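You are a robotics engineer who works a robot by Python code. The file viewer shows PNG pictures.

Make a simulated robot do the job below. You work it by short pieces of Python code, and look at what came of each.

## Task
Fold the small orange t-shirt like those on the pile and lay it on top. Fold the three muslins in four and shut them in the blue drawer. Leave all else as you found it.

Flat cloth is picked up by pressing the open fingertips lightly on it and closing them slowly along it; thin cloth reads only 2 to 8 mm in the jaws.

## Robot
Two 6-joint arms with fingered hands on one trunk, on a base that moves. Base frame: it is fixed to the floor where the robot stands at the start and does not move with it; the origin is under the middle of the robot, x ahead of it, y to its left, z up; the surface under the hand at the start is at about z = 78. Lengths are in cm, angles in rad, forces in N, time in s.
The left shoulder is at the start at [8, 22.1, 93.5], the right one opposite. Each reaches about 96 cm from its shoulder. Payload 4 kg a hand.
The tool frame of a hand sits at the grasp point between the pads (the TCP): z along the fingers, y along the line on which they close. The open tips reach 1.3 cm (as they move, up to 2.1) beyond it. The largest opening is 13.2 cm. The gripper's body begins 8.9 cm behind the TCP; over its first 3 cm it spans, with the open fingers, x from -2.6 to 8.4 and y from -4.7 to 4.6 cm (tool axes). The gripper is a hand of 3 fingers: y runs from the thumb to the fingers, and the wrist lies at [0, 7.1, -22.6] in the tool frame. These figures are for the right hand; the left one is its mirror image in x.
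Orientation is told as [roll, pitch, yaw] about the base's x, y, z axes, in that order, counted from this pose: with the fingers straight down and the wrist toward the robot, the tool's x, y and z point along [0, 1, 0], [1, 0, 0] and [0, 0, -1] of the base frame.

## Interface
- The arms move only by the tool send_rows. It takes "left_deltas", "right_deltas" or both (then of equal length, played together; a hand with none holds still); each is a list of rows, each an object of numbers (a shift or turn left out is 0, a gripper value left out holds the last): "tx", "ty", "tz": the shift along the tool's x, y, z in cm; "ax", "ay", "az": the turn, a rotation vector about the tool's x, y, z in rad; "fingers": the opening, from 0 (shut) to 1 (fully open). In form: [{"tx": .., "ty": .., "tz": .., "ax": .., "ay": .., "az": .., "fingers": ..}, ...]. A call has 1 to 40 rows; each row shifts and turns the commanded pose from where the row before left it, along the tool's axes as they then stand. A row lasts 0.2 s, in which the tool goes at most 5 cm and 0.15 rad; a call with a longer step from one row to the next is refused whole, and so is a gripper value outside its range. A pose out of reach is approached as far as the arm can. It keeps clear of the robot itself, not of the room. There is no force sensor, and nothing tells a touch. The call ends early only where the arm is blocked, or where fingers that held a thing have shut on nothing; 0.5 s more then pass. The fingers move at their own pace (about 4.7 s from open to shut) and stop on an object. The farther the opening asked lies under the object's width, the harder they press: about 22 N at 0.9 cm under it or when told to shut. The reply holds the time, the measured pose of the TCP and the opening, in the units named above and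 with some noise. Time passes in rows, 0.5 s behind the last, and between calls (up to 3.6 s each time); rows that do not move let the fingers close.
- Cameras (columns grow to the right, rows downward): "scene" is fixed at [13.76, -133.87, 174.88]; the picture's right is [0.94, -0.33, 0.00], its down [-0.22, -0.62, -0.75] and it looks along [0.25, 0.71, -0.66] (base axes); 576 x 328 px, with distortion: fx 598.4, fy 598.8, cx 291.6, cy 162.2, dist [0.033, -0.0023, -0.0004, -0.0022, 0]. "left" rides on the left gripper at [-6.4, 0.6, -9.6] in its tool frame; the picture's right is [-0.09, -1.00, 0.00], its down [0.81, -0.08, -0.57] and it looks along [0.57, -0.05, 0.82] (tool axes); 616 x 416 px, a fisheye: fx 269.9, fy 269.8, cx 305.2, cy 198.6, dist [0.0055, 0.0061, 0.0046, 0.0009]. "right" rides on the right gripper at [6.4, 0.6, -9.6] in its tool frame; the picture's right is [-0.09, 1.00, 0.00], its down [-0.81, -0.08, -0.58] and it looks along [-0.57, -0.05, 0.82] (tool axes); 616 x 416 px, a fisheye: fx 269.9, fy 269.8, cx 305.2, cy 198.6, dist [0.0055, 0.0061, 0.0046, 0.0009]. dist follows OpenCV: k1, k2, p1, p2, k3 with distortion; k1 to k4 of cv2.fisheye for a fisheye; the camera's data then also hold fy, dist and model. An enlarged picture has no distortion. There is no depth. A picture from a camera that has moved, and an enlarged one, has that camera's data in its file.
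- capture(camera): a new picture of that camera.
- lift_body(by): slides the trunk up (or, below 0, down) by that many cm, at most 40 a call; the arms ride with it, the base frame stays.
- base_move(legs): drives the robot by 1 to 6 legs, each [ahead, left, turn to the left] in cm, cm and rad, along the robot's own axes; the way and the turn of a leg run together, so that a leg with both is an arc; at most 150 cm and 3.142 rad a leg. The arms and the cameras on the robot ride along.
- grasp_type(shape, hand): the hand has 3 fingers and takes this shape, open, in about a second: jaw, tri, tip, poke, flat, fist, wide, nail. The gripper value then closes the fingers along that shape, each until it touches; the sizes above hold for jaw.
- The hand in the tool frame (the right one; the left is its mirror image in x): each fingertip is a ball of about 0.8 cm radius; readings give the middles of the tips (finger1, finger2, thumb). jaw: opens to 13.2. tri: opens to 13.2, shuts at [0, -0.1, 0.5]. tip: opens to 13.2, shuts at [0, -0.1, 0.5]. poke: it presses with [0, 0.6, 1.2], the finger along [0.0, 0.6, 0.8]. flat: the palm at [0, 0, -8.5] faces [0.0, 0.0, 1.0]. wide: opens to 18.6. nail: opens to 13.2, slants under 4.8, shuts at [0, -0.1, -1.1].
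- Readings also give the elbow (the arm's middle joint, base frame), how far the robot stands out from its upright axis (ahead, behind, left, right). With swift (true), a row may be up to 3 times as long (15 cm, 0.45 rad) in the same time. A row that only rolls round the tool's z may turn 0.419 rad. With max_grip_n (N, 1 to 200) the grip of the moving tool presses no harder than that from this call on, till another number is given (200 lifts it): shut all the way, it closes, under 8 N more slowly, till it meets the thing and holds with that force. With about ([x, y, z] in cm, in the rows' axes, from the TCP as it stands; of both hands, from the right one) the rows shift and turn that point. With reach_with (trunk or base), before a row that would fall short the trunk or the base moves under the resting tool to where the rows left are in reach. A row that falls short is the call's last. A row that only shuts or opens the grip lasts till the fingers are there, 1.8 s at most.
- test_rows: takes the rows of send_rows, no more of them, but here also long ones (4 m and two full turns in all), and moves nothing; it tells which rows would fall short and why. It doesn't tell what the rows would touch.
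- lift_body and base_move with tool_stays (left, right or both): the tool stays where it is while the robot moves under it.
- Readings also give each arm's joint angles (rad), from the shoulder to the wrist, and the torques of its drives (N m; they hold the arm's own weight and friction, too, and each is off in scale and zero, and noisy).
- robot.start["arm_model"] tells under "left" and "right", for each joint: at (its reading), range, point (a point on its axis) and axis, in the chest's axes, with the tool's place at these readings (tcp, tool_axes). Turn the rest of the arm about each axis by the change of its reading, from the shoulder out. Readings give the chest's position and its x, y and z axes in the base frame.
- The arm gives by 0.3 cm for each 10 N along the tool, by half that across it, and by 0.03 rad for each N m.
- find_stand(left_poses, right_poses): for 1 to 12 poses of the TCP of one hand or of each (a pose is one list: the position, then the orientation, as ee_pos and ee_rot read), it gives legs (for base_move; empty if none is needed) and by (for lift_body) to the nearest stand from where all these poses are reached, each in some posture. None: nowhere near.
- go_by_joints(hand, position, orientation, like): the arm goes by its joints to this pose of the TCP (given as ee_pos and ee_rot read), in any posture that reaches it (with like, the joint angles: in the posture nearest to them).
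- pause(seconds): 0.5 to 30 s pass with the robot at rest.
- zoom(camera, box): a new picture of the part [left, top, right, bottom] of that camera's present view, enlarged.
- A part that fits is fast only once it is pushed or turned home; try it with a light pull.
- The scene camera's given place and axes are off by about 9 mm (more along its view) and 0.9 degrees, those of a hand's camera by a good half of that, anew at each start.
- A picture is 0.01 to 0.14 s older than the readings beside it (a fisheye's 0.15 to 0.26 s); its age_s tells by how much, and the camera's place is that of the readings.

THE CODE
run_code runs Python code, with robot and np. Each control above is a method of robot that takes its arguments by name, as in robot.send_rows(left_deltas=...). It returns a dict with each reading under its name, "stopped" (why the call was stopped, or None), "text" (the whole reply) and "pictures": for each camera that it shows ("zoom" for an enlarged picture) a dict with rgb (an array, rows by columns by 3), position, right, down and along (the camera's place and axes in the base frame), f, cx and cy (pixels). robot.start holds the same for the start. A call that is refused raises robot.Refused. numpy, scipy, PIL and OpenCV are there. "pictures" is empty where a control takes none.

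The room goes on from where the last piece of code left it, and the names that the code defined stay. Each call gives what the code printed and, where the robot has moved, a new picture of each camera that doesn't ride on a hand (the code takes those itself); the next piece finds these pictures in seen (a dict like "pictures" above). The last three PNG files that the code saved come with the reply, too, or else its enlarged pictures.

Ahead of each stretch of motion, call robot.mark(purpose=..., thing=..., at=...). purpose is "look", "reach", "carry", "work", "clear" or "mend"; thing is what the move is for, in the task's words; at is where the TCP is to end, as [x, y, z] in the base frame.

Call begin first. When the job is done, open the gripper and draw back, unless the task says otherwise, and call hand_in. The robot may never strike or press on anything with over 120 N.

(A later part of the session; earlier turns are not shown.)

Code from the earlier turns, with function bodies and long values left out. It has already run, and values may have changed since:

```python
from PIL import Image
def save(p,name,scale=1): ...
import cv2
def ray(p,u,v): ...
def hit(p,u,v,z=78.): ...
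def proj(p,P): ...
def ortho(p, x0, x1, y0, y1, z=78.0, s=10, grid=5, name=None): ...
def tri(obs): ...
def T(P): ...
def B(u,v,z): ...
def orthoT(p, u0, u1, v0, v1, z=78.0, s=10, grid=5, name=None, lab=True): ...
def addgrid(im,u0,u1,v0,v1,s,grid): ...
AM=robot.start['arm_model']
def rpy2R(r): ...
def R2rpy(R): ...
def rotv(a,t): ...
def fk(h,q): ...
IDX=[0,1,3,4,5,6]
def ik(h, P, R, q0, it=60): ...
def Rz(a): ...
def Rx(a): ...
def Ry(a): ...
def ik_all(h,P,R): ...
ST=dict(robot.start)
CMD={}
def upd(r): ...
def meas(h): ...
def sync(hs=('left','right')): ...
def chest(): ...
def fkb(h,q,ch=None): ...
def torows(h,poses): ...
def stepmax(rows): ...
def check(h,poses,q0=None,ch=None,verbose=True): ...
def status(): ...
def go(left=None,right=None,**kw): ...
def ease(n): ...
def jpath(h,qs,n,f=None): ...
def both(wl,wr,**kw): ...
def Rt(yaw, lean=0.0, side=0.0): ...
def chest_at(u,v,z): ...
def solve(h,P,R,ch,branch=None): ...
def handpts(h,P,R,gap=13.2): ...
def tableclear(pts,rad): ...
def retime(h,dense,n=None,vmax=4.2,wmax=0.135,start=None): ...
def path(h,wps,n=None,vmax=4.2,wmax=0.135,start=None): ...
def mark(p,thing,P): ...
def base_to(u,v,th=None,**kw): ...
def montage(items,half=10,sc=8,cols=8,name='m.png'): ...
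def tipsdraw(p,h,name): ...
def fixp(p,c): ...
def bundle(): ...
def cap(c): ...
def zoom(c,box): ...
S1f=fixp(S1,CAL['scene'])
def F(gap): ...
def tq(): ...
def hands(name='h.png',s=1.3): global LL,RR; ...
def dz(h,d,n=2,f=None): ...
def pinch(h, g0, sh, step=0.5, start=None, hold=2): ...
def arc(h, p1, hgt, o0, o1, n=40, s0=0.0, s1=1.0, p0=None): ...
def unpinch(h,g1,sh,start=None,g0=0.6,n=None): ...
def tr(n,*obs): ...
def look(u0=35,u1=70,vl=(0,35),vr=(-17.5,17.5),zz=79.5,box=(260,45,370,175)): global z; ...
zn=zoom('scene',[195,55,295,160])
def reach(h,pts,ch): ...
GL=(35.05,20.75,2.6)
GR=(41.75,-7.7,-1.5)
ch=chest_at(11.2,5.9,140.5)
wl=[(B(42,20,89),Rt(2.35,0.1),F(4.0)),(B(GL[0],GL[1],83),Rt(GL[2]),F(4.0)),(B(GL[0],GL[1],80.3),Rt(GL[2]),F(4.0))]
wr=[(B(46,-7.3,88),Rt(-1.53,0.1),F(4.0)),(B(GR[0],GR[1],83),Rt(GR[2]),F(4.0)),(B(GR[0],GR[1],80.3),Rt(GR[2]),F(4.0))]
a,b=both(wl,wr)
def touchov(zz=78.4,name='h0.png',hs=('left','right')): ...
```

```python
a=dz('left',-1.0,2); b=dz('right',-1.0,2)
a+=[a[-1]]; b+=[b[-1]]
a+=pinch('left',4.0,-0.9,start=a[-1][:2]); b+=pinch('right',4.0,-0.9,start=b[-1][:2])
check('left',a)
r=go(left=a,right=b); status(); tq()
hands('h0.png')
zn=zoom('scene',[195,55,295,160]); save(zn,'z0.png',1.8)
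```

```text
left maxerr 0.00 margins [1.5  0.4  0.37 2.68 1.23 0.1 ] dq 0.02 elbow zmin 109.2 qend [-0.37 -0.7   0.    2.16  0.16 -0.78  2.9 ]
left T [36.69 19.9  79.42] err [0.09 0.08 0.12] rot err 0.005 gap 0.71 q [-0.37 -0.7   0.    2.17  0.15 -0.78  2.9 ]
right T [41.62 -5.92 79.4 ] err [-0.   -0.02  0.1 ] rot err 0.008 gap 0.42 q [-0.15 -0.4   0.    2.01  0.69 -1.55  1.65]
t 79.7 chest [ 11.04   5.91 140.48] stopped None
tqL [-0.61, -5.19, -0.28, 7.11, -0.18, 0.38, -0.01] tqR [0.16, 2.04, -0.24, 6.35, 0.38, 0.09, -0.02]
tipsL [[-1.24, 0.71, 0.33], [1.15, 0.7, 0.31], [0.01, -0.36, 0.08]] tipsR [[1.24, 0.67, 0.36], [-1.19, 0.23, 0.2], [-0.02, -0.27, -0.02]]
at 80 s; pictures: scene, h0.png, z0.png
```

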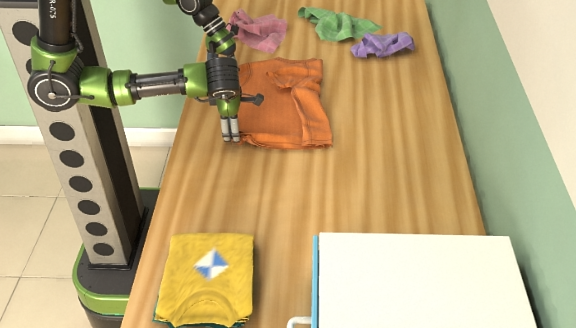

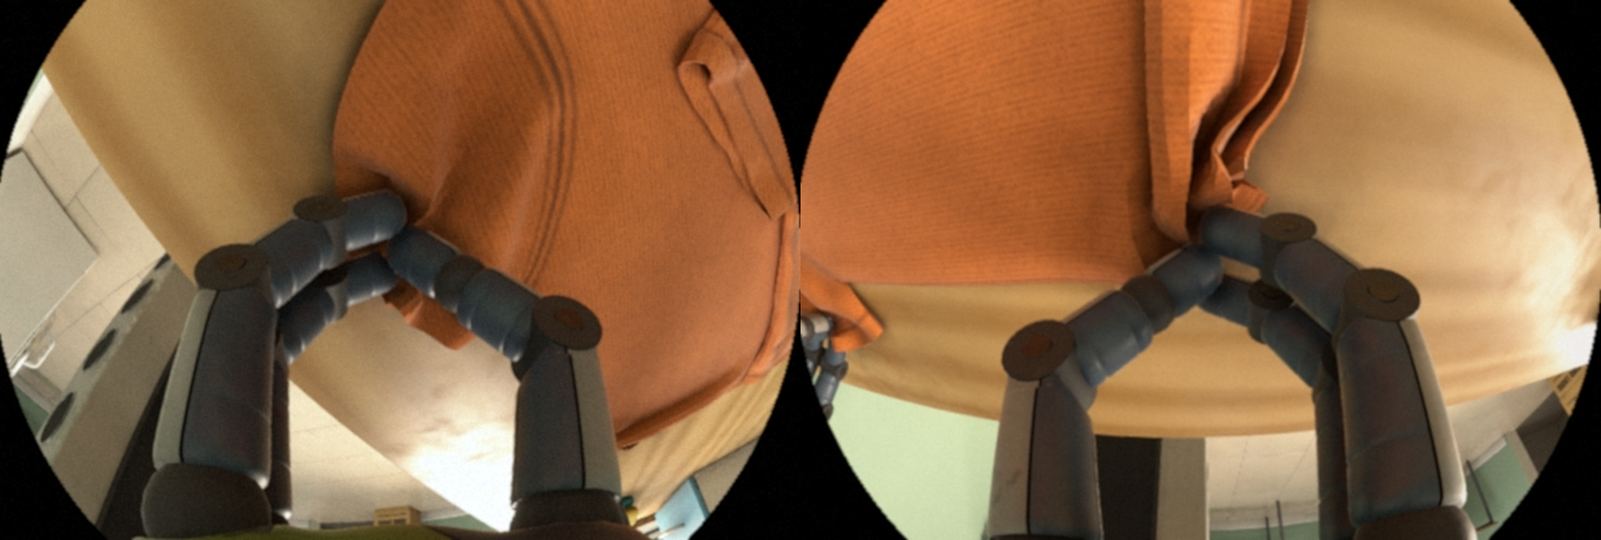

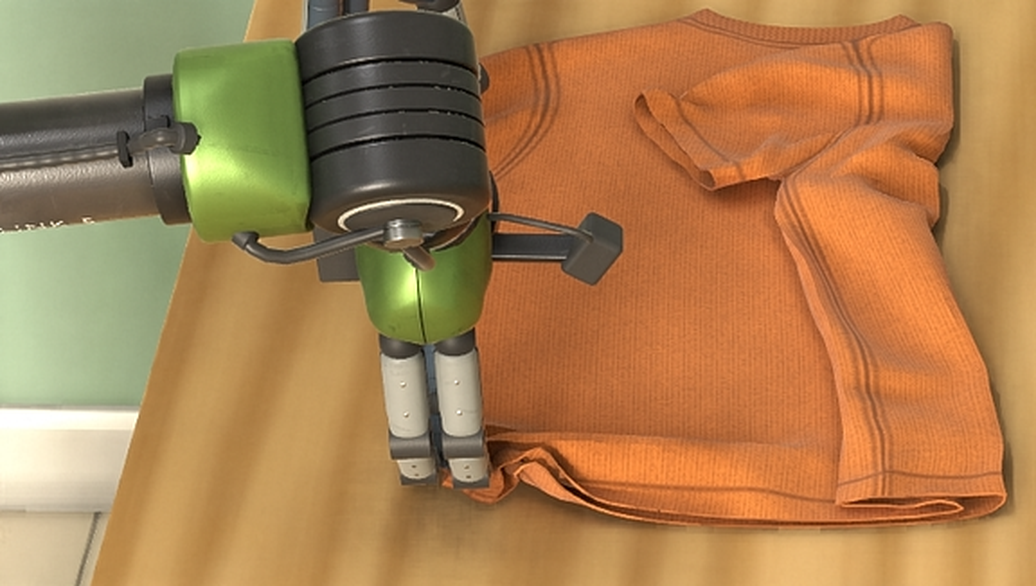

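```python
AL=dict(p1=(57.5,19.6,82.2),hgt=7.3,o0=(2.6,0,0),o1=(2.62,-0.8,0),p0=T(CMD['left'][0]))
AR=dict(p1=(54.6,-5.0,81.3),hgt=4.2,o0=(-1.5,0,0),o1=(-1.5,-0.8,0),p0=T(CMD['right'][0]))
a=retime('left',arc('left',s1=0.92,**AL),n=16); b=retime('right',arc('right',s1=0.92,**AR),n=16)
check('left',a); check('right',b); print([round(float(np.linalg.norm(x[0]-y[0])),1) for x,y in zip(a,b)])
if max(check('left',a,verbose=False)[1],check('right',b,verbose=False)[1])<0.2:
    mark('work','orange t-shirt',B(*AL['p1']))
    r=go(left=a,right=b); status()
    hands('h0.png')
    z=zoom('scene',[230,45,360,165]); save(z,'z0.png',2)
    orthoT(z,35,75,-20,40,z=79,s=18,grid=2.5,name='o1.png')
```

```text
left maxerr 0.02 margins [1.51 0.46 0.33 2.52 0.25 0.1 ] dq 0.13 elbow zmin 102.8 qend [-0.1   0.28  0.    1.37  0.34 -1.72  2.88]
right maxerr 0.32 margins [1.73 0.77 0.57 2.01 0.   0.97] dq 0.12 elbow zmin 102.9 qend [-0.08  0.39  0.    1.04  0.85 -2.    1.99]
[26.2, 26.1, 26.0, 25.9, 25.8, 25.7, 25.6, 25.5, 25.4, 25.3, 25.2, 25.1, 25.0, 24.9, 24.8, 24.8]
at 80 s; pictures: none, as the robot has not moved
```

```python
AR=dict(p1=(54.6,-5.0,81.3),hgt=4.2,o0=(-1.5,0,0),o1=(-1.6,-0.7,0),p0=T(CMD['right'][0]))
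b=retime('right',arc('right',s1=0.92,**AR),n=16)
def ok(a=None,b=None,tol=0.15):
    e=[check(h,x)[1] for h,x in (('left',a),('right',b)) if x is not None]
    s=[stepmax(torows(h,x)) for h,x in (('left',a),('right',b)) if x is not None]
    good=max(e)<tol and max(x[0] for x in s)<=5 and max(x[1] for x in s)<=0.15
    if not good: print('NOT OK',e,s)
    return good
if ok(a,b):
    mark('work','orange t-shirt',B(*AL['p1']))
    r=go(left=a,right=b); status()
    hands('h0.png')
    z=zoom('scene',[230,45,360,165]); save(z,'z0.png',2)
    orthoT(z,35,75,-20,40,z=79,s=18,grid=2.5,name='o1.png')
```

```text
left maxerr 0.02 margins [1.51 0.46 0.33 2.52 0.25 0.1 ] dq 0.13 elbow zmin 102.8 qend [-0.1   0.28  0.    1.37  0.34 -1.72  2.88]
right maxerr 0.01 margins [1.73 0.77 0.57 2.04 0.05 0.94] dq 0.10 elbow zmin 102.8 qend [-0.09  0.31  0.    1.21  0.81 -1.94  2.06]
left T [56.67 19.72 84.05] err [0.1  0.11 0.16] rot err 0.005 gap 0.61 q [-0.09  0.27  0.    1.4   0.34 -1.73  2.88]
right T [54.02 -5.16 82.33] err [ 0.   -0.12  0.07] rot err 0.005 gap 0.26 q [-0.09  0.29  0.    1.25  0.82 -1.95  2.07]
t 84.2 chest [ 11.38   5.88 140.48] stopped None
at 85 s; pictures: scene, h0.png, z0.png, o1.png
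```

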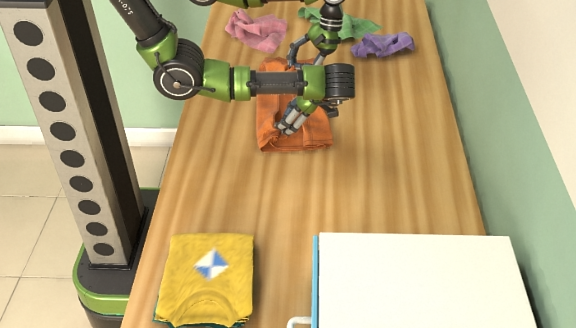

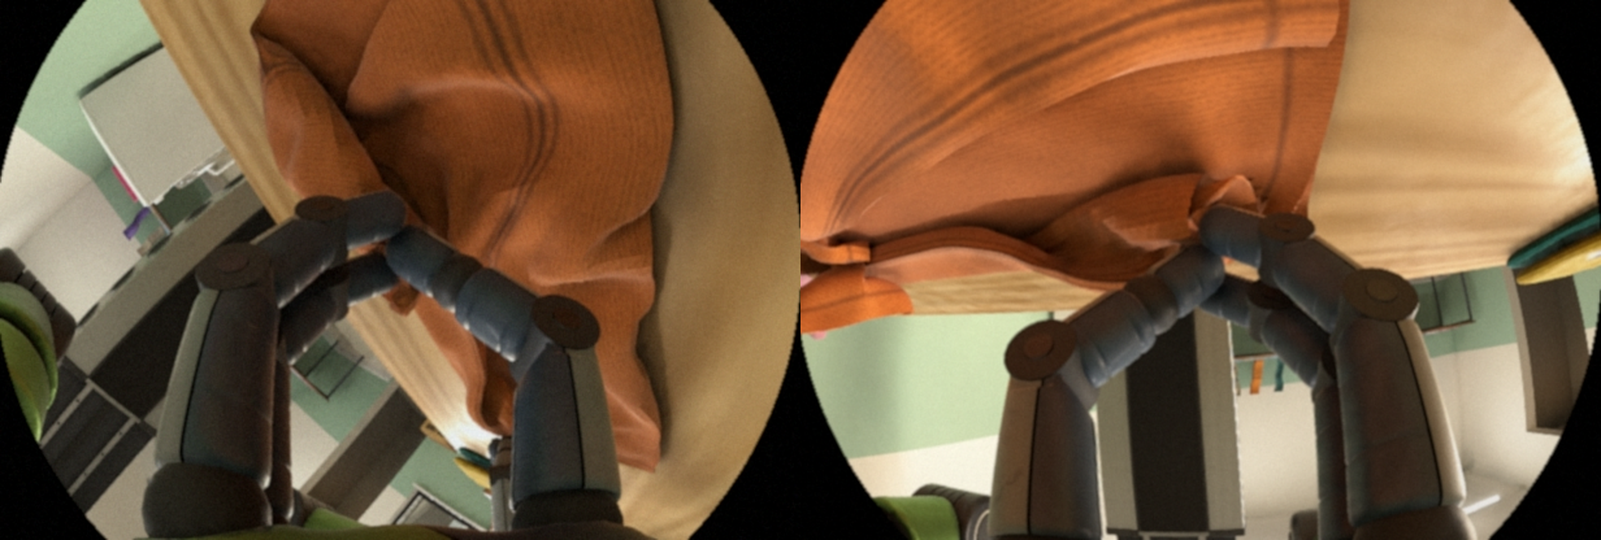

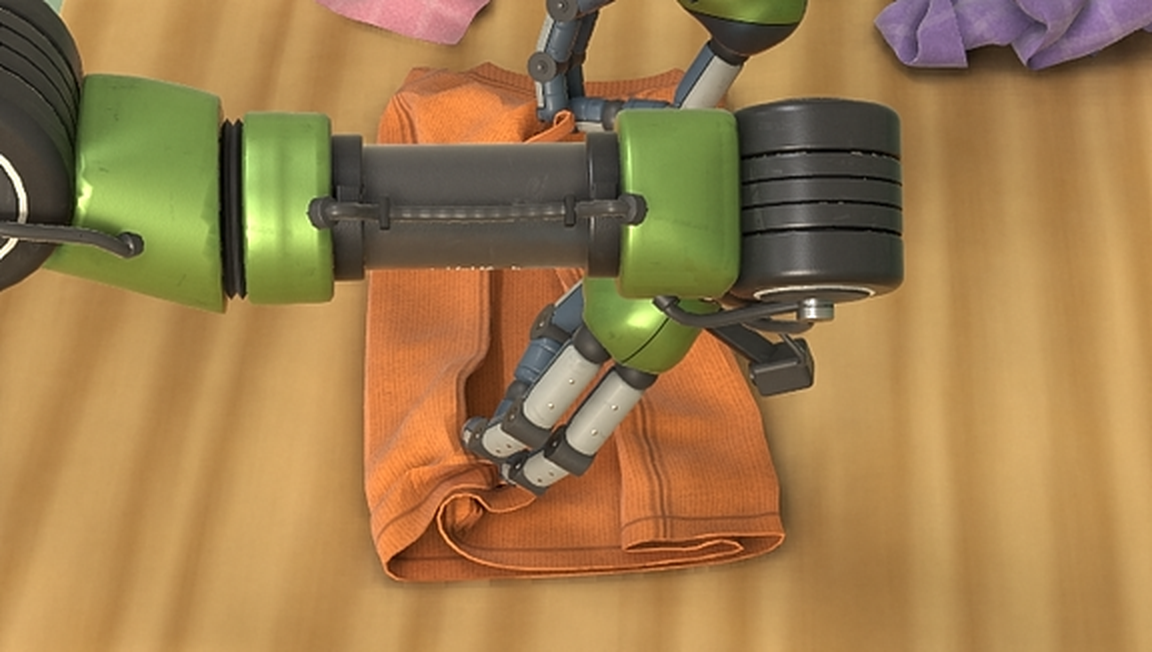

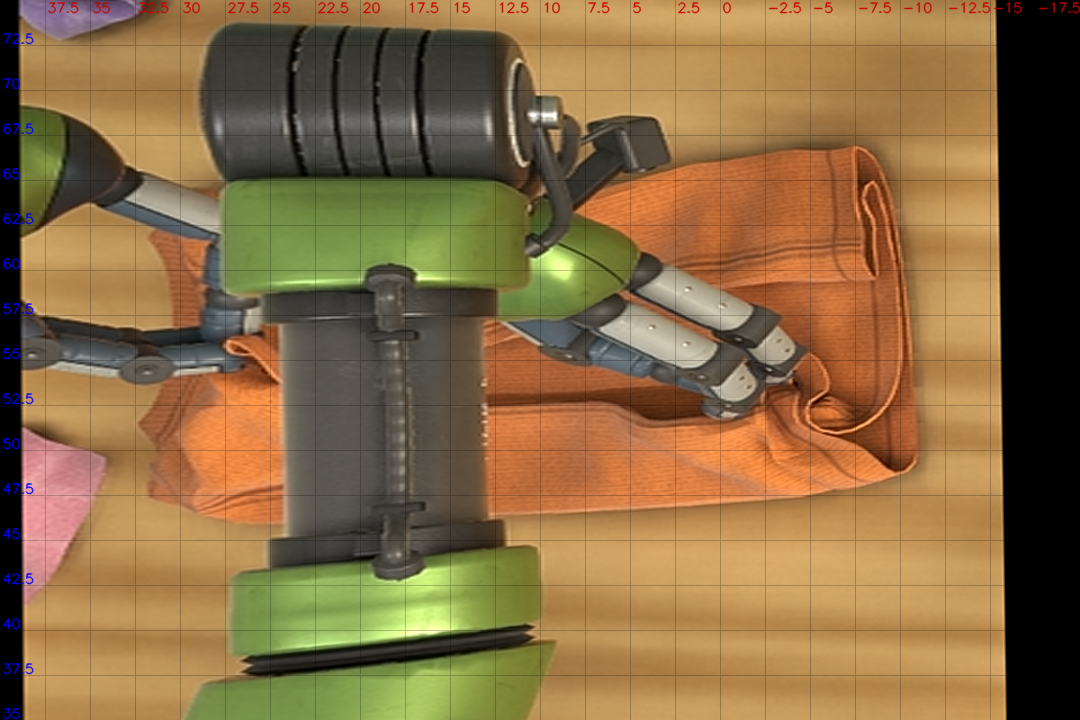

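```python
a=path('left',[(B(59.4,19.6,82.3),Rt(2.62,-0.8))],n=5); b=path('right',[(B(56.2,-5.0,81.1),Rt(-1.6,-0.7))],n=5)
a+=unpinch('left',3.5,-1,start=a[-1][:2],n=6); b+=unpinch('right',4.5,-1,start=b[-1][:2],n=7); a.append(a[-1])
pa=T(a[-1][0]); pb=T(b[-1][0])
a+=path('left',[(B(pa[0]+2,pa[1],pa[2]+2.2),Rt(2.55,-0.7)),(B(60,21,91),Rt(2.1,-0.1),F(5))],n=8,start=a[-1][:2])
b+=path('right',[(B(pb[0]+1.5,pb[1]-0.3,pb[2]+2.0),Rt(-1.6,-0.55)),(B(58,-7,89),Rt(-1.65,0.05))],n=8,start=b[-1][:2])
if ok(a,b):
    r=go(left=a,right=b); status()
    look(38,73,box=(240,45,360,165))
```

```text
left maxerr 0.02 margins [1.77 1.23 0.66 2.28 0.27 0.12] dq 0.16 elbow zmin 103.4 qend [-0.02  0.08  0.    1.91  0.58 -1.66  2.31]
right maxerr 0.02 margins [1.78 1.16 0.64 2.05 0.07 0.95] dq 0.19 elbow zmin 103.0 qend [-0.06  0.01  0.    1.92  0.7  -1.72  1.87]
left T [60.07 21.09 91.13] err [0.07 0.09 0.13] rot err 0.003 gap 4.96 q [-0.02  0.08  0.    1.92  0.58 -1.66  2.3 ]
right T [58.   -7.1  89.09] err [-0.   -0.1   0.09] rot err 0.005 gap 4.57 q [-0.06  0.    0.    1.94  0.69 -1.72  1.88]
t 93.8 chest [ 11.32   5.88 140.48] stopped None
at 94 s; pictures: scene, h0.png, z0.png, o1.png
```

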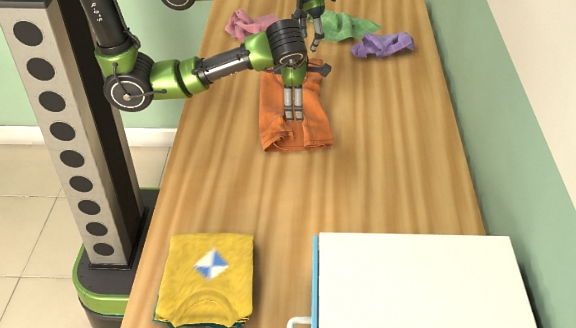

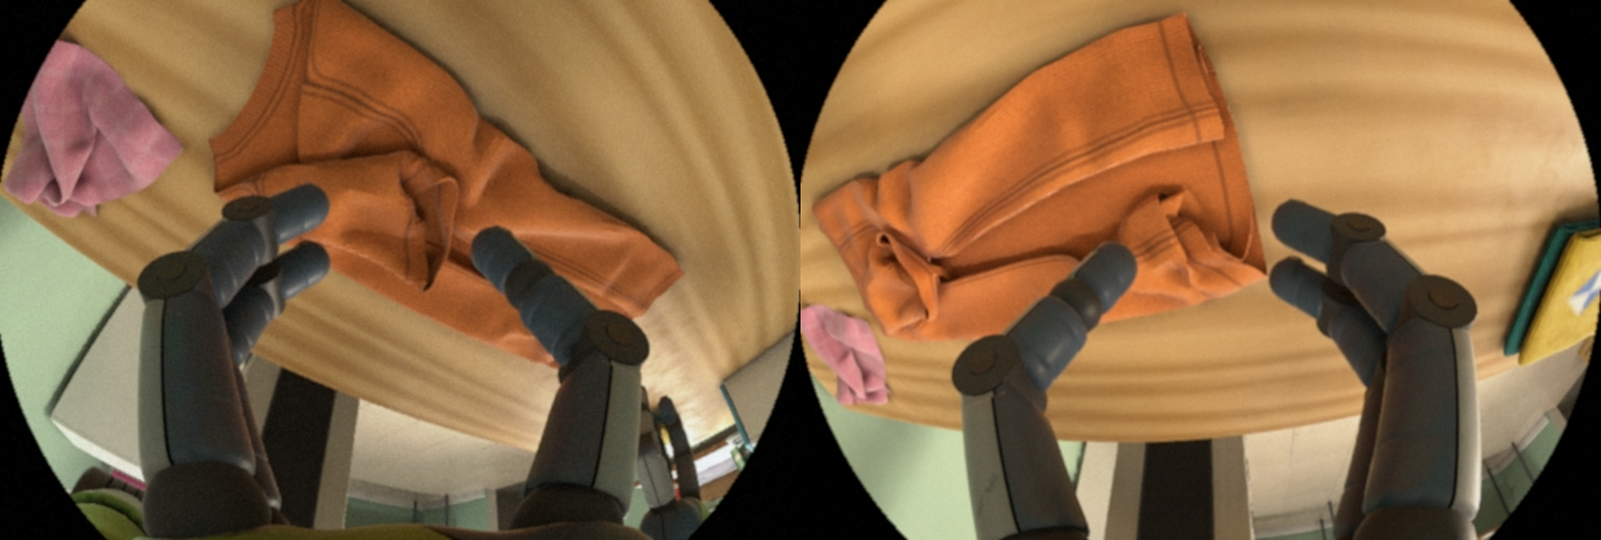

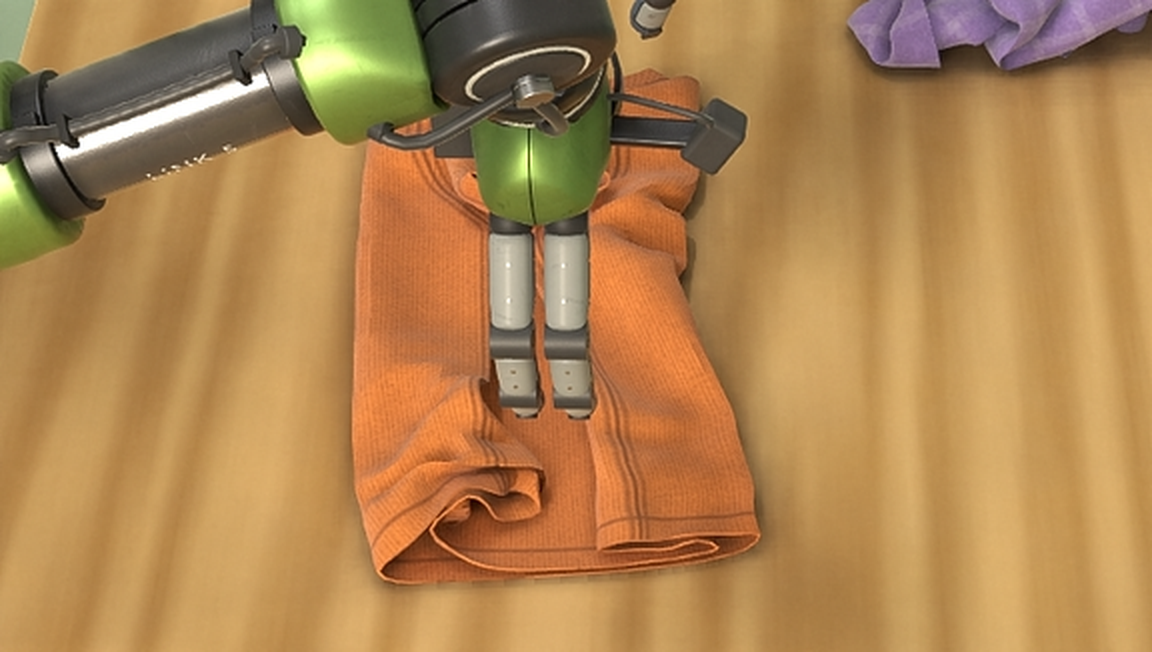

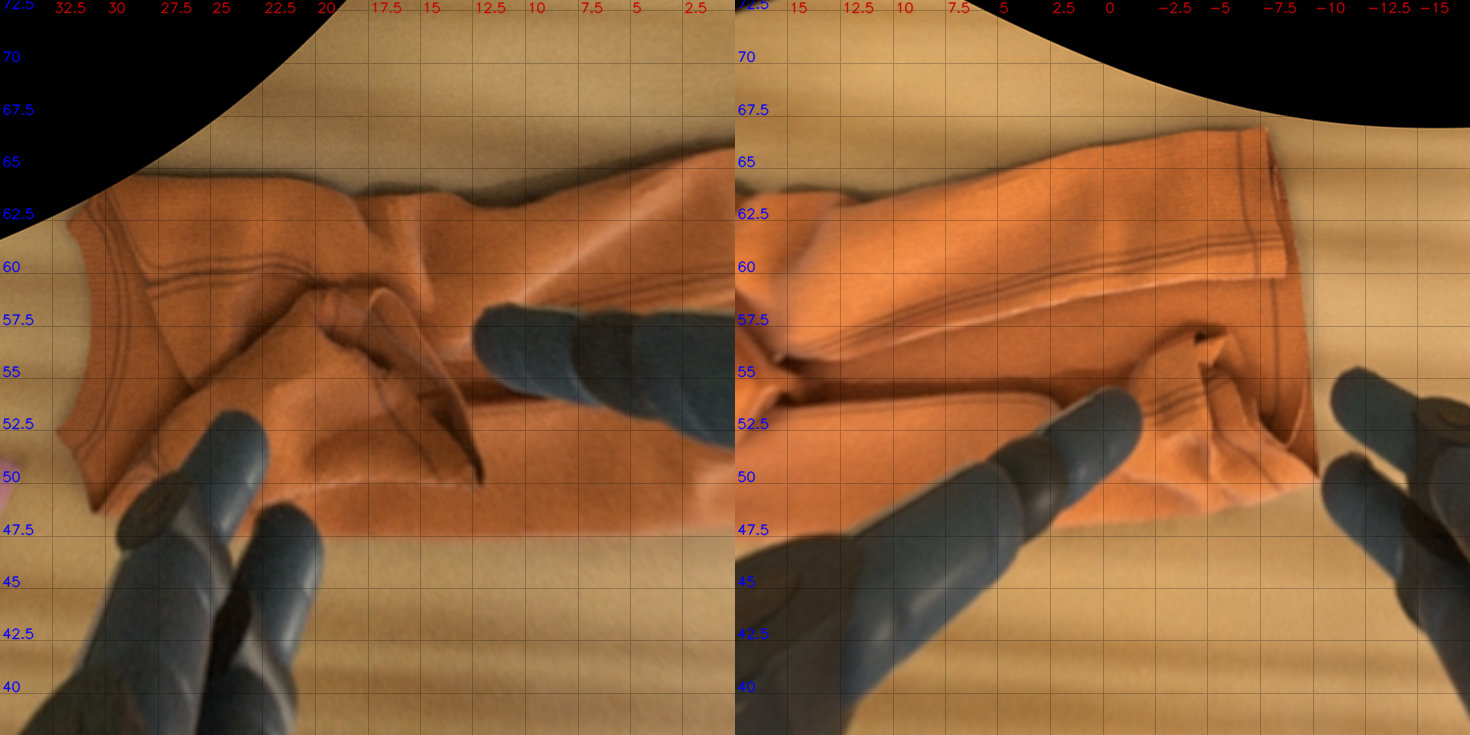

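```python
zl=zoom('left',[225,95,385,245]); zr=zoom('right',[220,125,375,250]); zs=zoom('scene',[250,112,346,160]); zr2=zoom('right',[10,140,150,280])
save(np.hstack([zl['rgb'],zr2['rgb']]),'z1.png',1.25); save(zr,'z2.png',1.3); save(zs,'z3.png',1.8)
```

```text
at 94 s; pictures: z1.png, z2.png, z3.png
```

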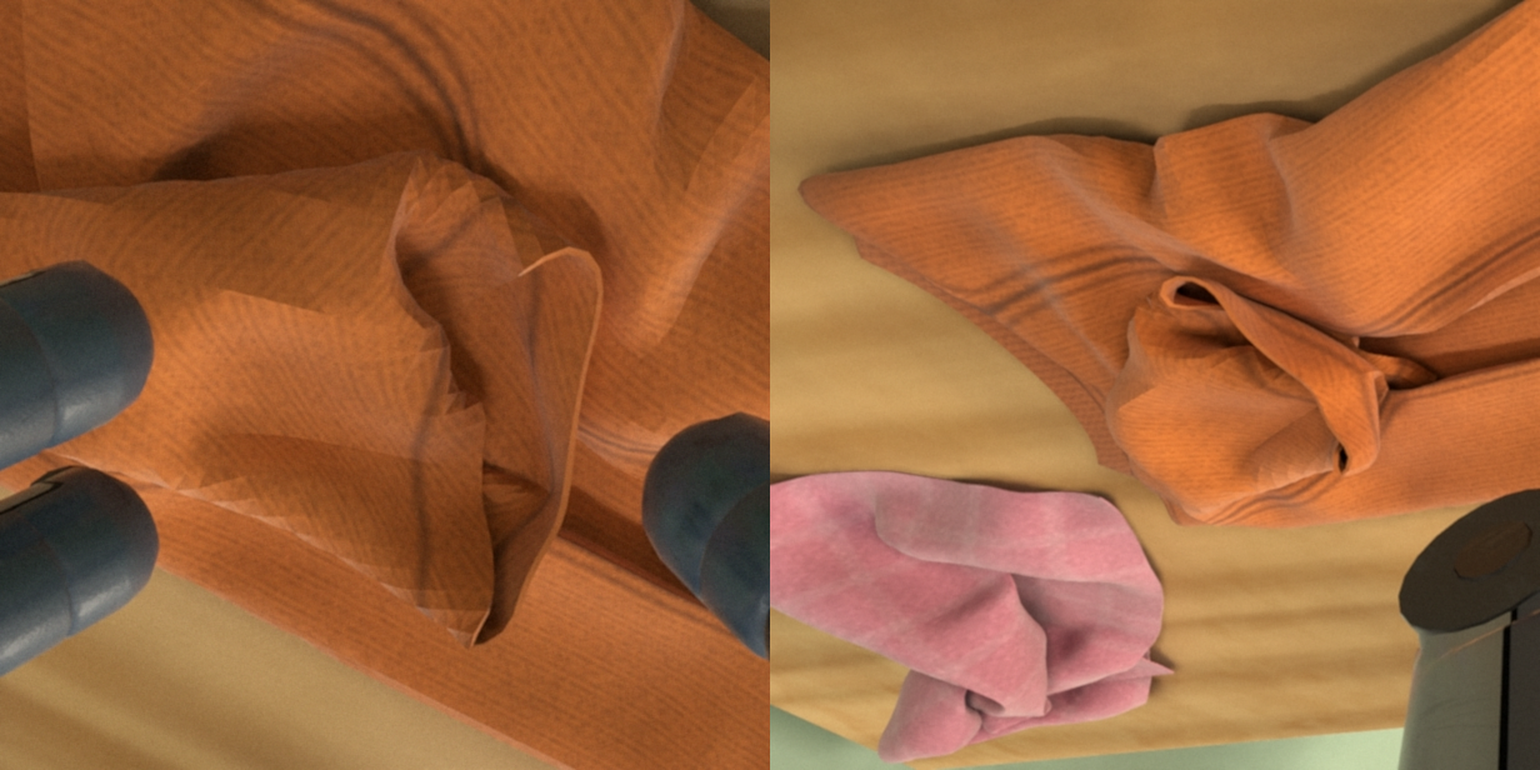

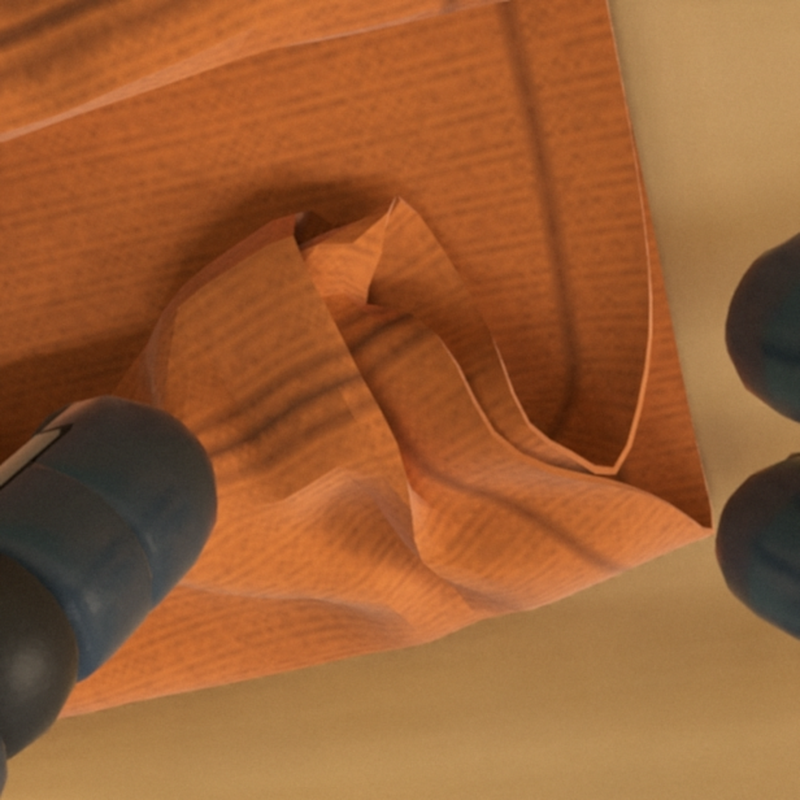

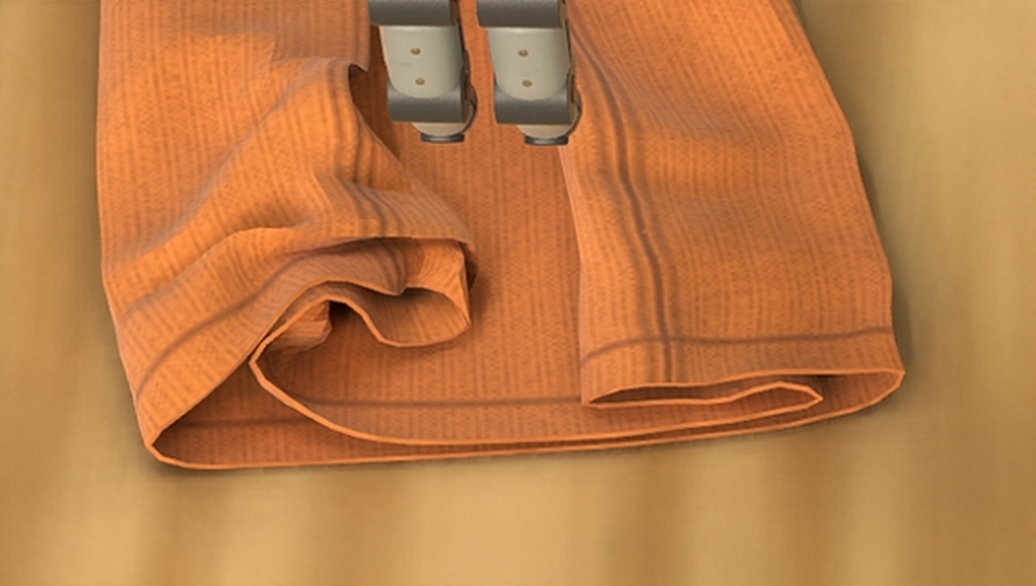

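```python
tr('cuff lo',(zl,474/1.25,645/1.25),(zr2,(1343-770)/1.25,472/1.25))
tr('cuff mid',(zl,600/1.25,280/1.25),(zr2,(1195-770)/1.25,277/1.25))
tr('cuff mid2',(zl,570/1.25,480/1.25),(zr2,(1385-770)/1.25,385/1.25))
tr('hem flap corner',(zr,397/1.3,198/1.3),(zs,468/1.8,322/1.8))
tr('hem near fold',(zr,710/1.3,527/1.3),(zs,148/1.8,445/1.8))
tr('hem inner fold',(zr,614/1.3,473/1.3),(zs,252/1.8,358/1.8))
tr('far flap corner',(RR,(1222-801)/1.3,139/1.3),(zs,584/1.8,402/1.8))
tr('far fold',(RR,(1186-801)/1.3,14/1.3),(zs,903/1.8,373/1.8))
def caps(h,q,ch=None,gap=4):
    P,R,pts=fkb(h,q,ch); sx=1 if h=='right' else -1
    L=lambda v:P+R@np.array(v,float)
    g=gap/2+1
    return [(pts[1],pts[3],5.5),(pts[3],pts[5],4.8),(pts[5],pts[5],6.8),(pts[5],L([0,0,-12]),4.3),(L([2*sx,0.6,-12]),L([6.8*sx,0.6,-10.5]),2.0),(L([0,3,-9]),L([0,g+2,-3]),2.2),(L([0,g+2,-3]),L([0,g,0]),2.0),(L([0,-3,-9]),L([0,-g-2,-3]),1.2),(L([0,-g-2,-3]),L([0,-g,0]),1.0)]
def segd(a,b,c,d):
    s=np.linspace(0,1,9)[:,None]; A=a+(b-a)*s; Cc=c+(d-c)*s
    return np.linalg.norm(A[:,None]-Cc[None],axis=2).min()
def armgap(ql,qr,ch=None):
    cl=caps('left',ql,ch); cr=caps('right',qr,ch)
    return min((round(float(segd(a,b,c,d)-r1-r2),1),i,j) for i,(a,b,r1) in enumerate(cl) for j,(c,d,r2) in enumerate(cr))
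ch=chest()
def sol(h,u,v,zz,yaw,lean=0,side=0,ch=None):
    c,C=ch or chest(); P=B(u,v,zz); R=Rt(yaw,lean,side); Pc=C.T@(P-c); Rc=C.T@R
    d=Pc+Rc@np.array([0,7.1,-22.6])-np.array(AM[h]['point'][1]); sg=1 if h=='left' else -1
    q,e=ik(h,Pc,Rc,[sg*np.arctan2(d[1],d[0]),0.2,0,1.6,0.6,-1.4,2.0]); rg=np.array(AM[h]['range'])
    return q,round(float(e),2),round(float(np.minimum(q-rg[:,0],rg[:,1]-q)[IDX].min()),2)
for far in ('left','right'):
  for yw in (1.6,1.9):
    for v,zz,uf,un in [(-6,79.5,64,52.3),(10,98,62.5,50.5),(28,82,62,50)]:
        ul,ur=(uf,un) if far=='left' else (un,uf)
        ql,el,ml=sol('left',ul,v,zz,yw); qr,er,mr=sol('right',ur,v,zz,-yw)
        print(far,yw,v,'err',el,er,'marg',ml,mr,'gap',armgap(ql,qr))
```

```text
cuff lo [52.94 14.56 83.54] [0.01 0.01]
cuff mid [59.67 16.85 81.22] [0.09 0.09]
cuff mid2 [55.05 13.98 80.66] [0.48 0.48]
hem flap corner [56.95 -5.99 79.09] [0.04 0.04]
hem near fold [ 49.76 -10.38  79.01] [0.05 0.05]
hem inner fold [52.08 -8.74 80.27] [0.03 0.03]
far flap corner [59.65 -8.57 78.91] [0.01 0.01]
far fold [66.94 -7.84 79.23] [0.05 0.05]
left 1.6 -6 err 0.0 0.0 marg 0.83 0.45 gap (-1.1, 3, 4)
left 1.6 10 err 0.0 0.01 marg 0.17 0.27 gap (-0.8, 3, 4)
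left 1.6 28 err 0.0 0.0 marg 0.25 0.61 gap (-0.8, 3, 4)
left 1.9 -6 err 0.0 0.0 marg 0.68 0.65 gap (0.0, 3, 4)
left 1.9 10 err 0.0 0.0 marg 0.31 0.37 gap (0.3, 3, 4)
left 1.9 28 err 0.02 0.0 marg 0.43 0.25 gap (-0.3, 1, 2)
right 1.6 -6 err 0.01 0.0 marg 0.81 0.47 gap (-1.1, 4, 3)
right 1.6 10 err 0.0 0.0 marg 0.15 0.28 gap (-0.8, 4, 3)
right 1.6 28 err 0.01 0.0 marg 0.19 0.86 gap (-0.8, 4, 3)
right 1.9 -6 err 0.0 0.01 marg 0.47 0.65 gap (0.0, 4, 3)
right 1.9 10 err 0.0 0.0 marg 0.29 0.41 gap (0.3, 4, 3)
right 1.9 28 err 0.01 0.01 marg 0.38 0.49 gap (0.3, 4, 3)
at 94 s; pictures: none, as the robot has not moved
```

```python
GL=(63.9,-4.6,1.65); GR=(52.3,-6.9,-2.0)
a=path('left',[(B(51,15.6,87),Rt(1.75),F(1.5)),(B(49.6,15.0,83.4),Rt(1.65),F(1.5))],n=8)
a+=path('left',[(B(56,15.2,83.2),Rt(1.65)),(B(61.5,15.2,82.6),Rt(1.65))],n=7,start=a[-1][:2])
a+=path('left',[(B(63.5,13,86),Rt(1.65),F(4.5)),(B(63.9,0,86),Rt(1.65),F(4.5)),(B(GL[0],GL[1],82.5),Rt(GL[2]),F(4.5))],n=10,start=a[-1][:2])
b=path('right',[(B(GR[0]+1,GR[1],86),Rt(GR[2]+0.1),F(4.5)),(B(GR[0],GR[1],82.8),Rt(GR[2]),F(4.5))],n=12)
b+=[b[-1]]*(len(a)-len(b))
def gaps(a,b):
    ql=check('left',a,verbose=False)[0]; qr=check('right',b,verbose=False)[0]
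    return min(armgap(x,y) for x,y in zip(ql,qr))
def test(a=None,b=None):
    kw={}
    if a is not None: kw['left_deltas']=torows('left',a)[:40]
    if b is not None: kw['right_deltas']=torows('right',b)[:40]
    t=robot.test_rows(**kw)['text']; print('\n'.join(l for l in t.split('\n') if 'fingertips' not in l)); return 'short' not in t
print(gaps(a,b))
if ok(a,b) and test(a,b):
    mark('work','orange t-shirt',B(61.5,15.2,82.6))
    r=go(left=a[:15],right=b[:15])
    mark('reach','orange t-shirt',B(GL[0],GL[1],79.6))
    r=go(left=a[15:],right=b[15:]); status()
    hands('h0.png'); touchov(78.6,'h1.png'); z=zoom('scene',(240,45,360,165)); save(z,'z0.png',2)
```

```text
(1.8, 3, 4)
left maxerr 0.01 margins [1.35 0.95 0.51 2.18 0.35 0.7 ] dq 0.09 elbow zmin 102.8 qend [-0.52  0.36  0.    1.28  0.59 -1.25  2.09]
right maxerr 0.01 margins [1.77 0.95 0.57 2.17 0.29 0.91] dq 0.05 elbow zmin 102.8 qend [-0.1  -0.2   0.    1.95  0.6  -1.39  2.09]
every row is in reach
left T [63.94 -4.58 82.66] err [0.04 0.02 0.16] rot err 0.006 gap 4.4 q [-0.52  0.35  0.    1.3   0.58 -1.26  2.1 ]
right T [52.36 -7.02 82.82] err [ 0.06 -0.12  0.02] rot err 0.003 gap 4.57 q [-0.1  -0.21  0.    1.96  0.6  -1.39  2.09]
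t 99.9 chest [ 11.3    5.79 140.48] stopped None
at 100 s; pictures: scene, h0.png, h1.png, z0.png
```

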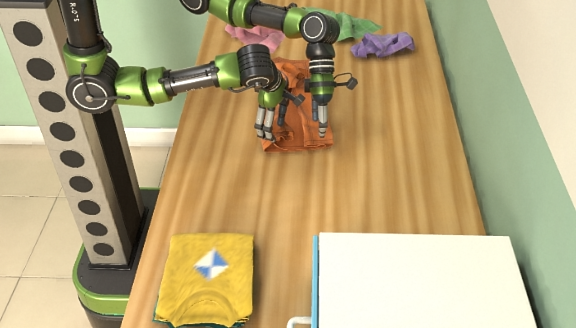

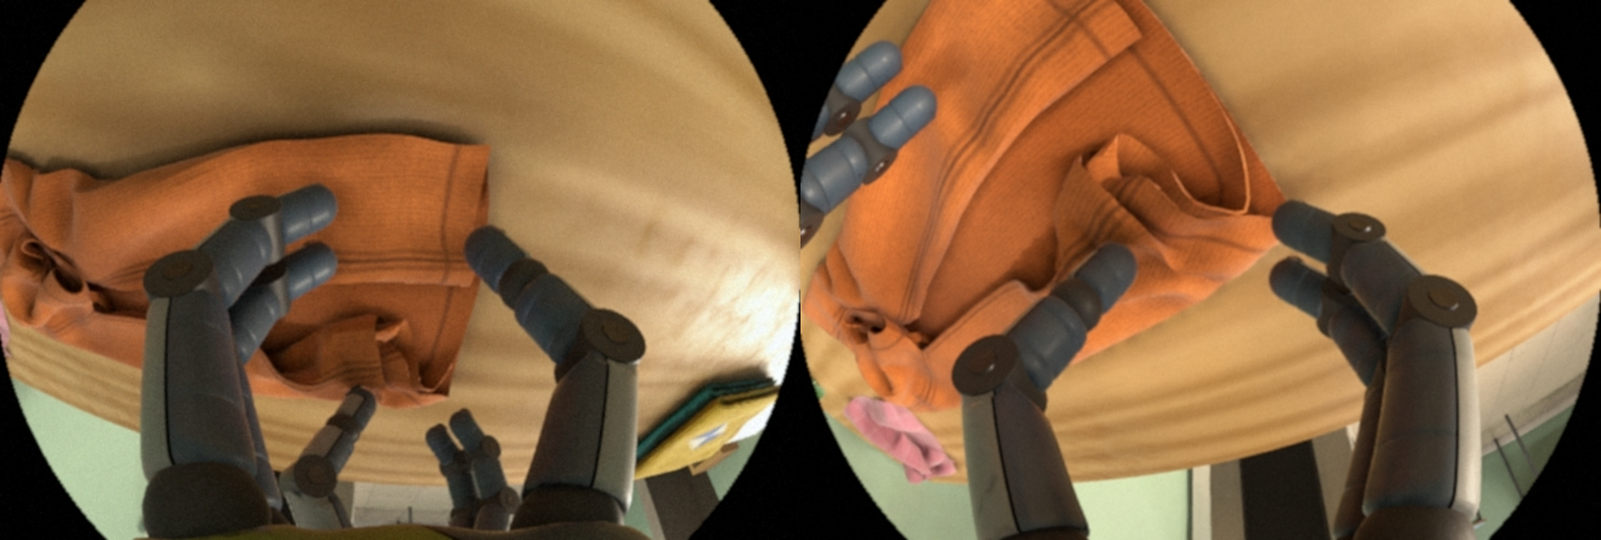

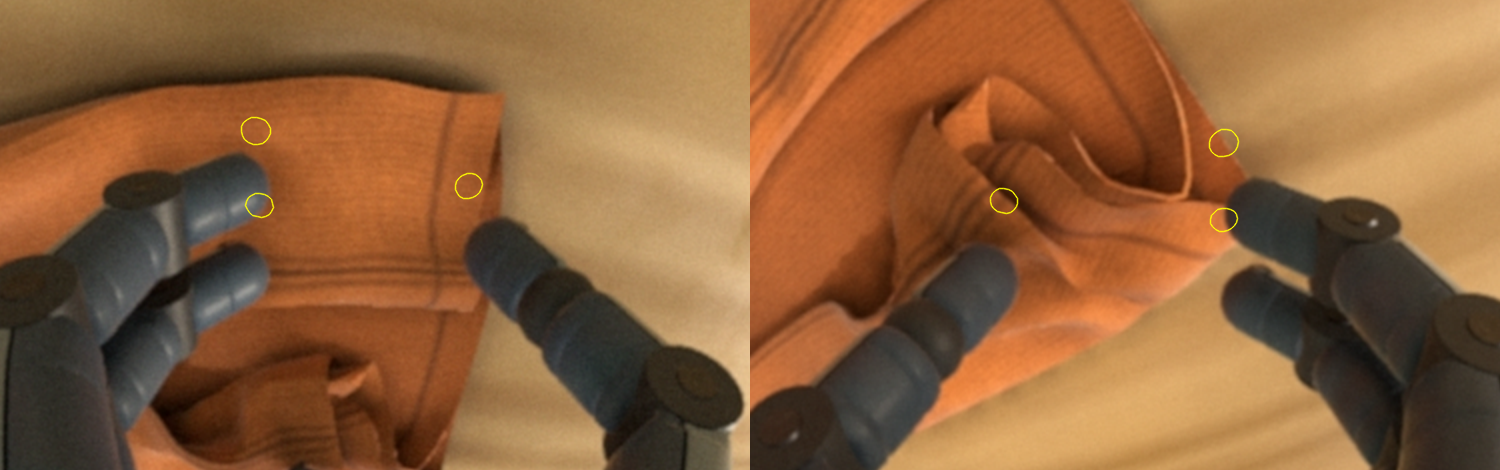

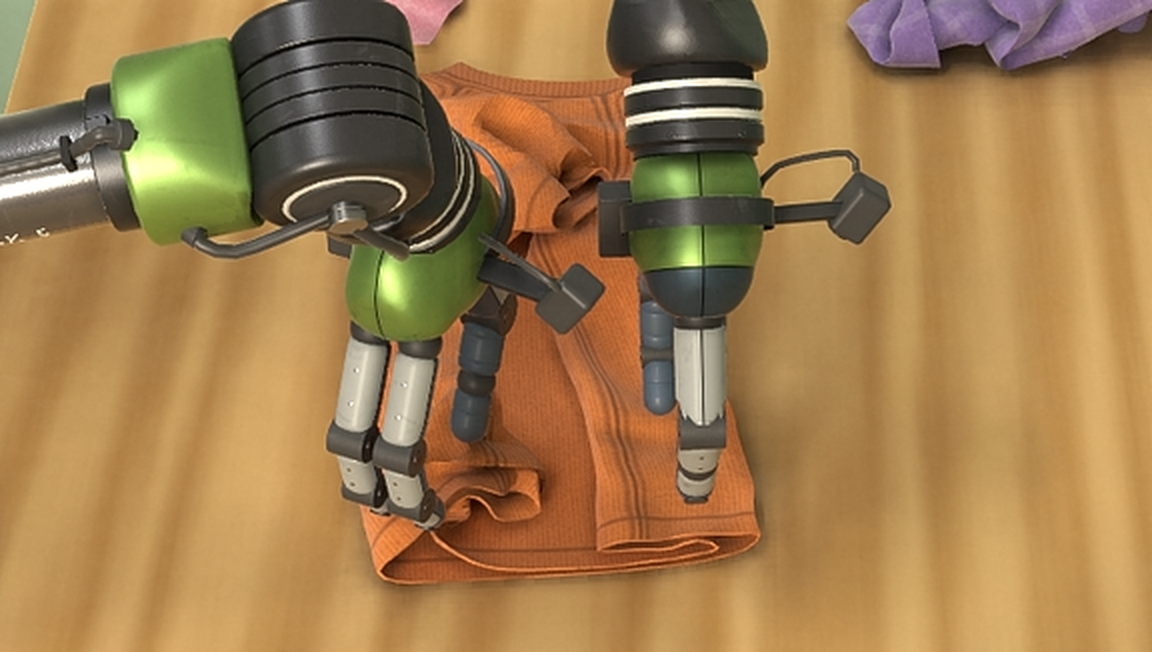

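```python
a=path('left',[(B(GL[0],GL[1],79.5),Rt(GL[2]))],n=4); b=path('right',[(B(GR[0],GR[1]+0.2,79.45),Rt(GR[2]))],n=4)
a+=[a[-1]]; b+=[b[-1]]
a+=pinch('left',4.5,-1,start=a[-1][:2]); b+=pinch('right',4.5,0,start=b[-1][:2])
if ok(a,b):
    r=go(left=a,right=b); status(); tq()
    hands('h0.png'); z=zoom('scene',(240,45,360,165)); save(z,'z0.png',2)
```

```text
left maxerr 0.02 margins [1.31 1.51 1.08 2.25 0.77 0.92] dq 0.03 elbow zmin 106.7 qend [-0.55  0.41  0.    1.11  0.61 -1.14  2.06]
right maxerr 0.01 margins [1.76 0.95 0.63 2.25 0.63 0.92] dq 0.03 elbow zmin 103.0 qend [-0.11 -0.2   0.    1.85  0.61 -1.31  2.04]
left T [64.11 -6.79 79.67] err [0.03 0.05 0.17] rot err 0.007 gap 1.41 q [-0.56  0.4   0.    1.13  0.6  -1.14  2.06]
right T [52.32 -6.85 79.55] err [ 0.02 -0.15  0.1 ] rot err 0.005 gap 1.09 q [-0.1  -0.21  0.    1.87  0.61 -1.31  2.04]
t 103.3 chest [ 11.27   5.8  140.48] stopped None
tqL [-1.75, 13.71, -0.53, 6.95, 0.36, 0.38, -0.03] tqR [0.52, 4.53, -0.27, 6.27, 0.3, 0.24, -0.06]
tipsL [[-1.28, 0.97, 0.37], [1.25, 1.13, 0.35], [0.05, -0.8, 0.0]] tipsR [[1.13, 0.9, 0.31], [-1.2, 0.89, 0.29], [0.03, -0.78, 0.09]]
at 103 s; pictures: scene, h0.png, z0.png
```

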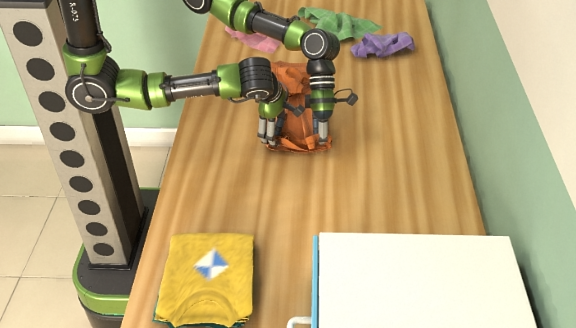

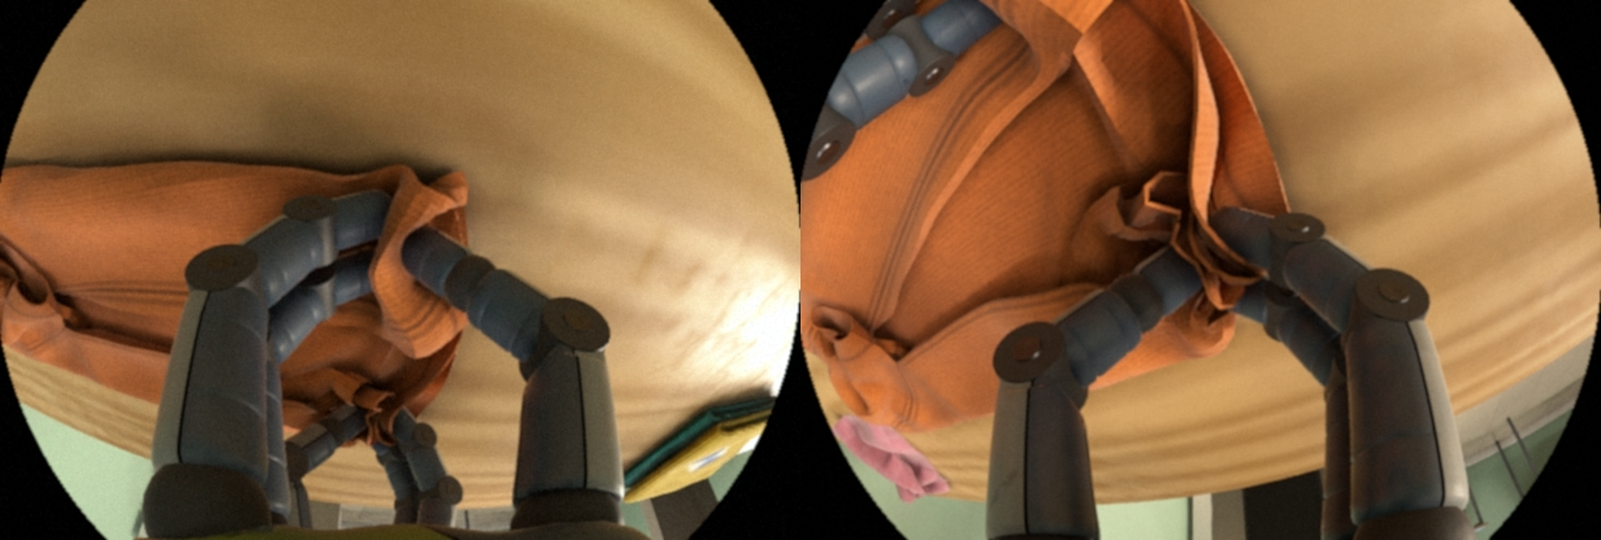

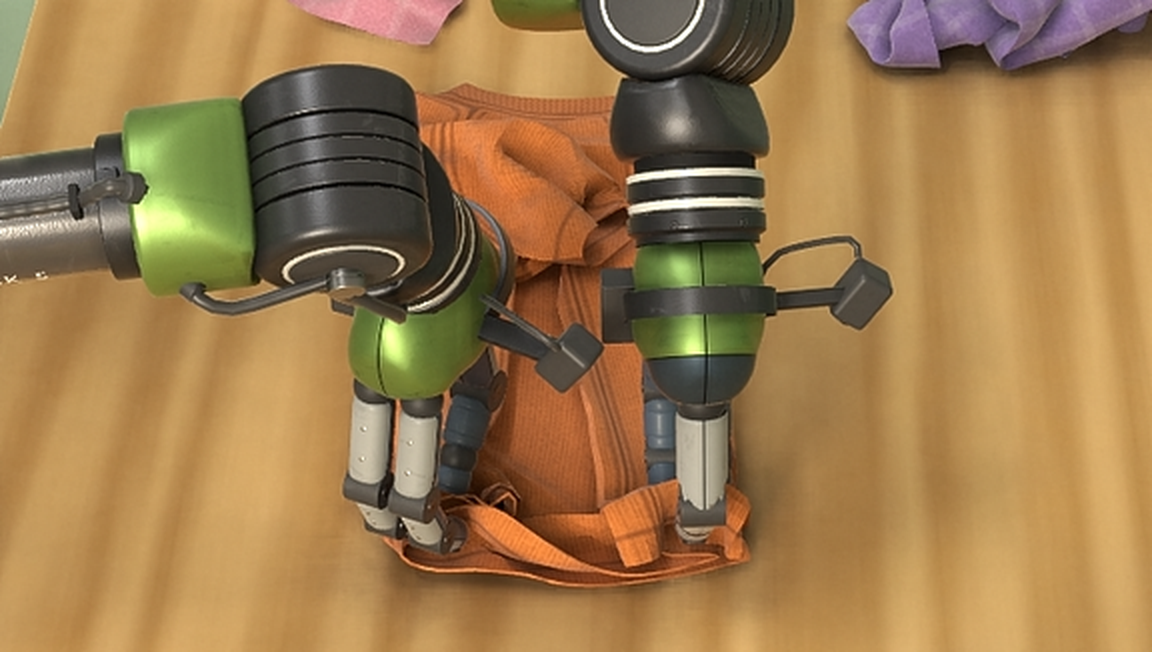

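```python
print('neck near',T(hit(z,465/2,85/2,78.45)),'neck mid',T(hit(z,550/2,98/2,78.5)))
zs=zoom('scene',[255,50,345,110]); save(zs,'z0.png',1.8)
zr=zoom('right',[0,180,170,350]); zl=zoom('left',[0,110,170,280]); save(np.hstack([zl['rgb'],zr['rgb']]),'z1.png',1.2)
print('orig neck near',T(hit(S1f,712/2.5-0.3,150/2.5-0.3,78.45)))
```

```text
neck near [51.81 30.8  78.45] neck mid [56.49 29.47 78.5 ]
orig neck near [53.23 31.35 78.45]
at 103 s; pictures: z0.png, z1.png
```

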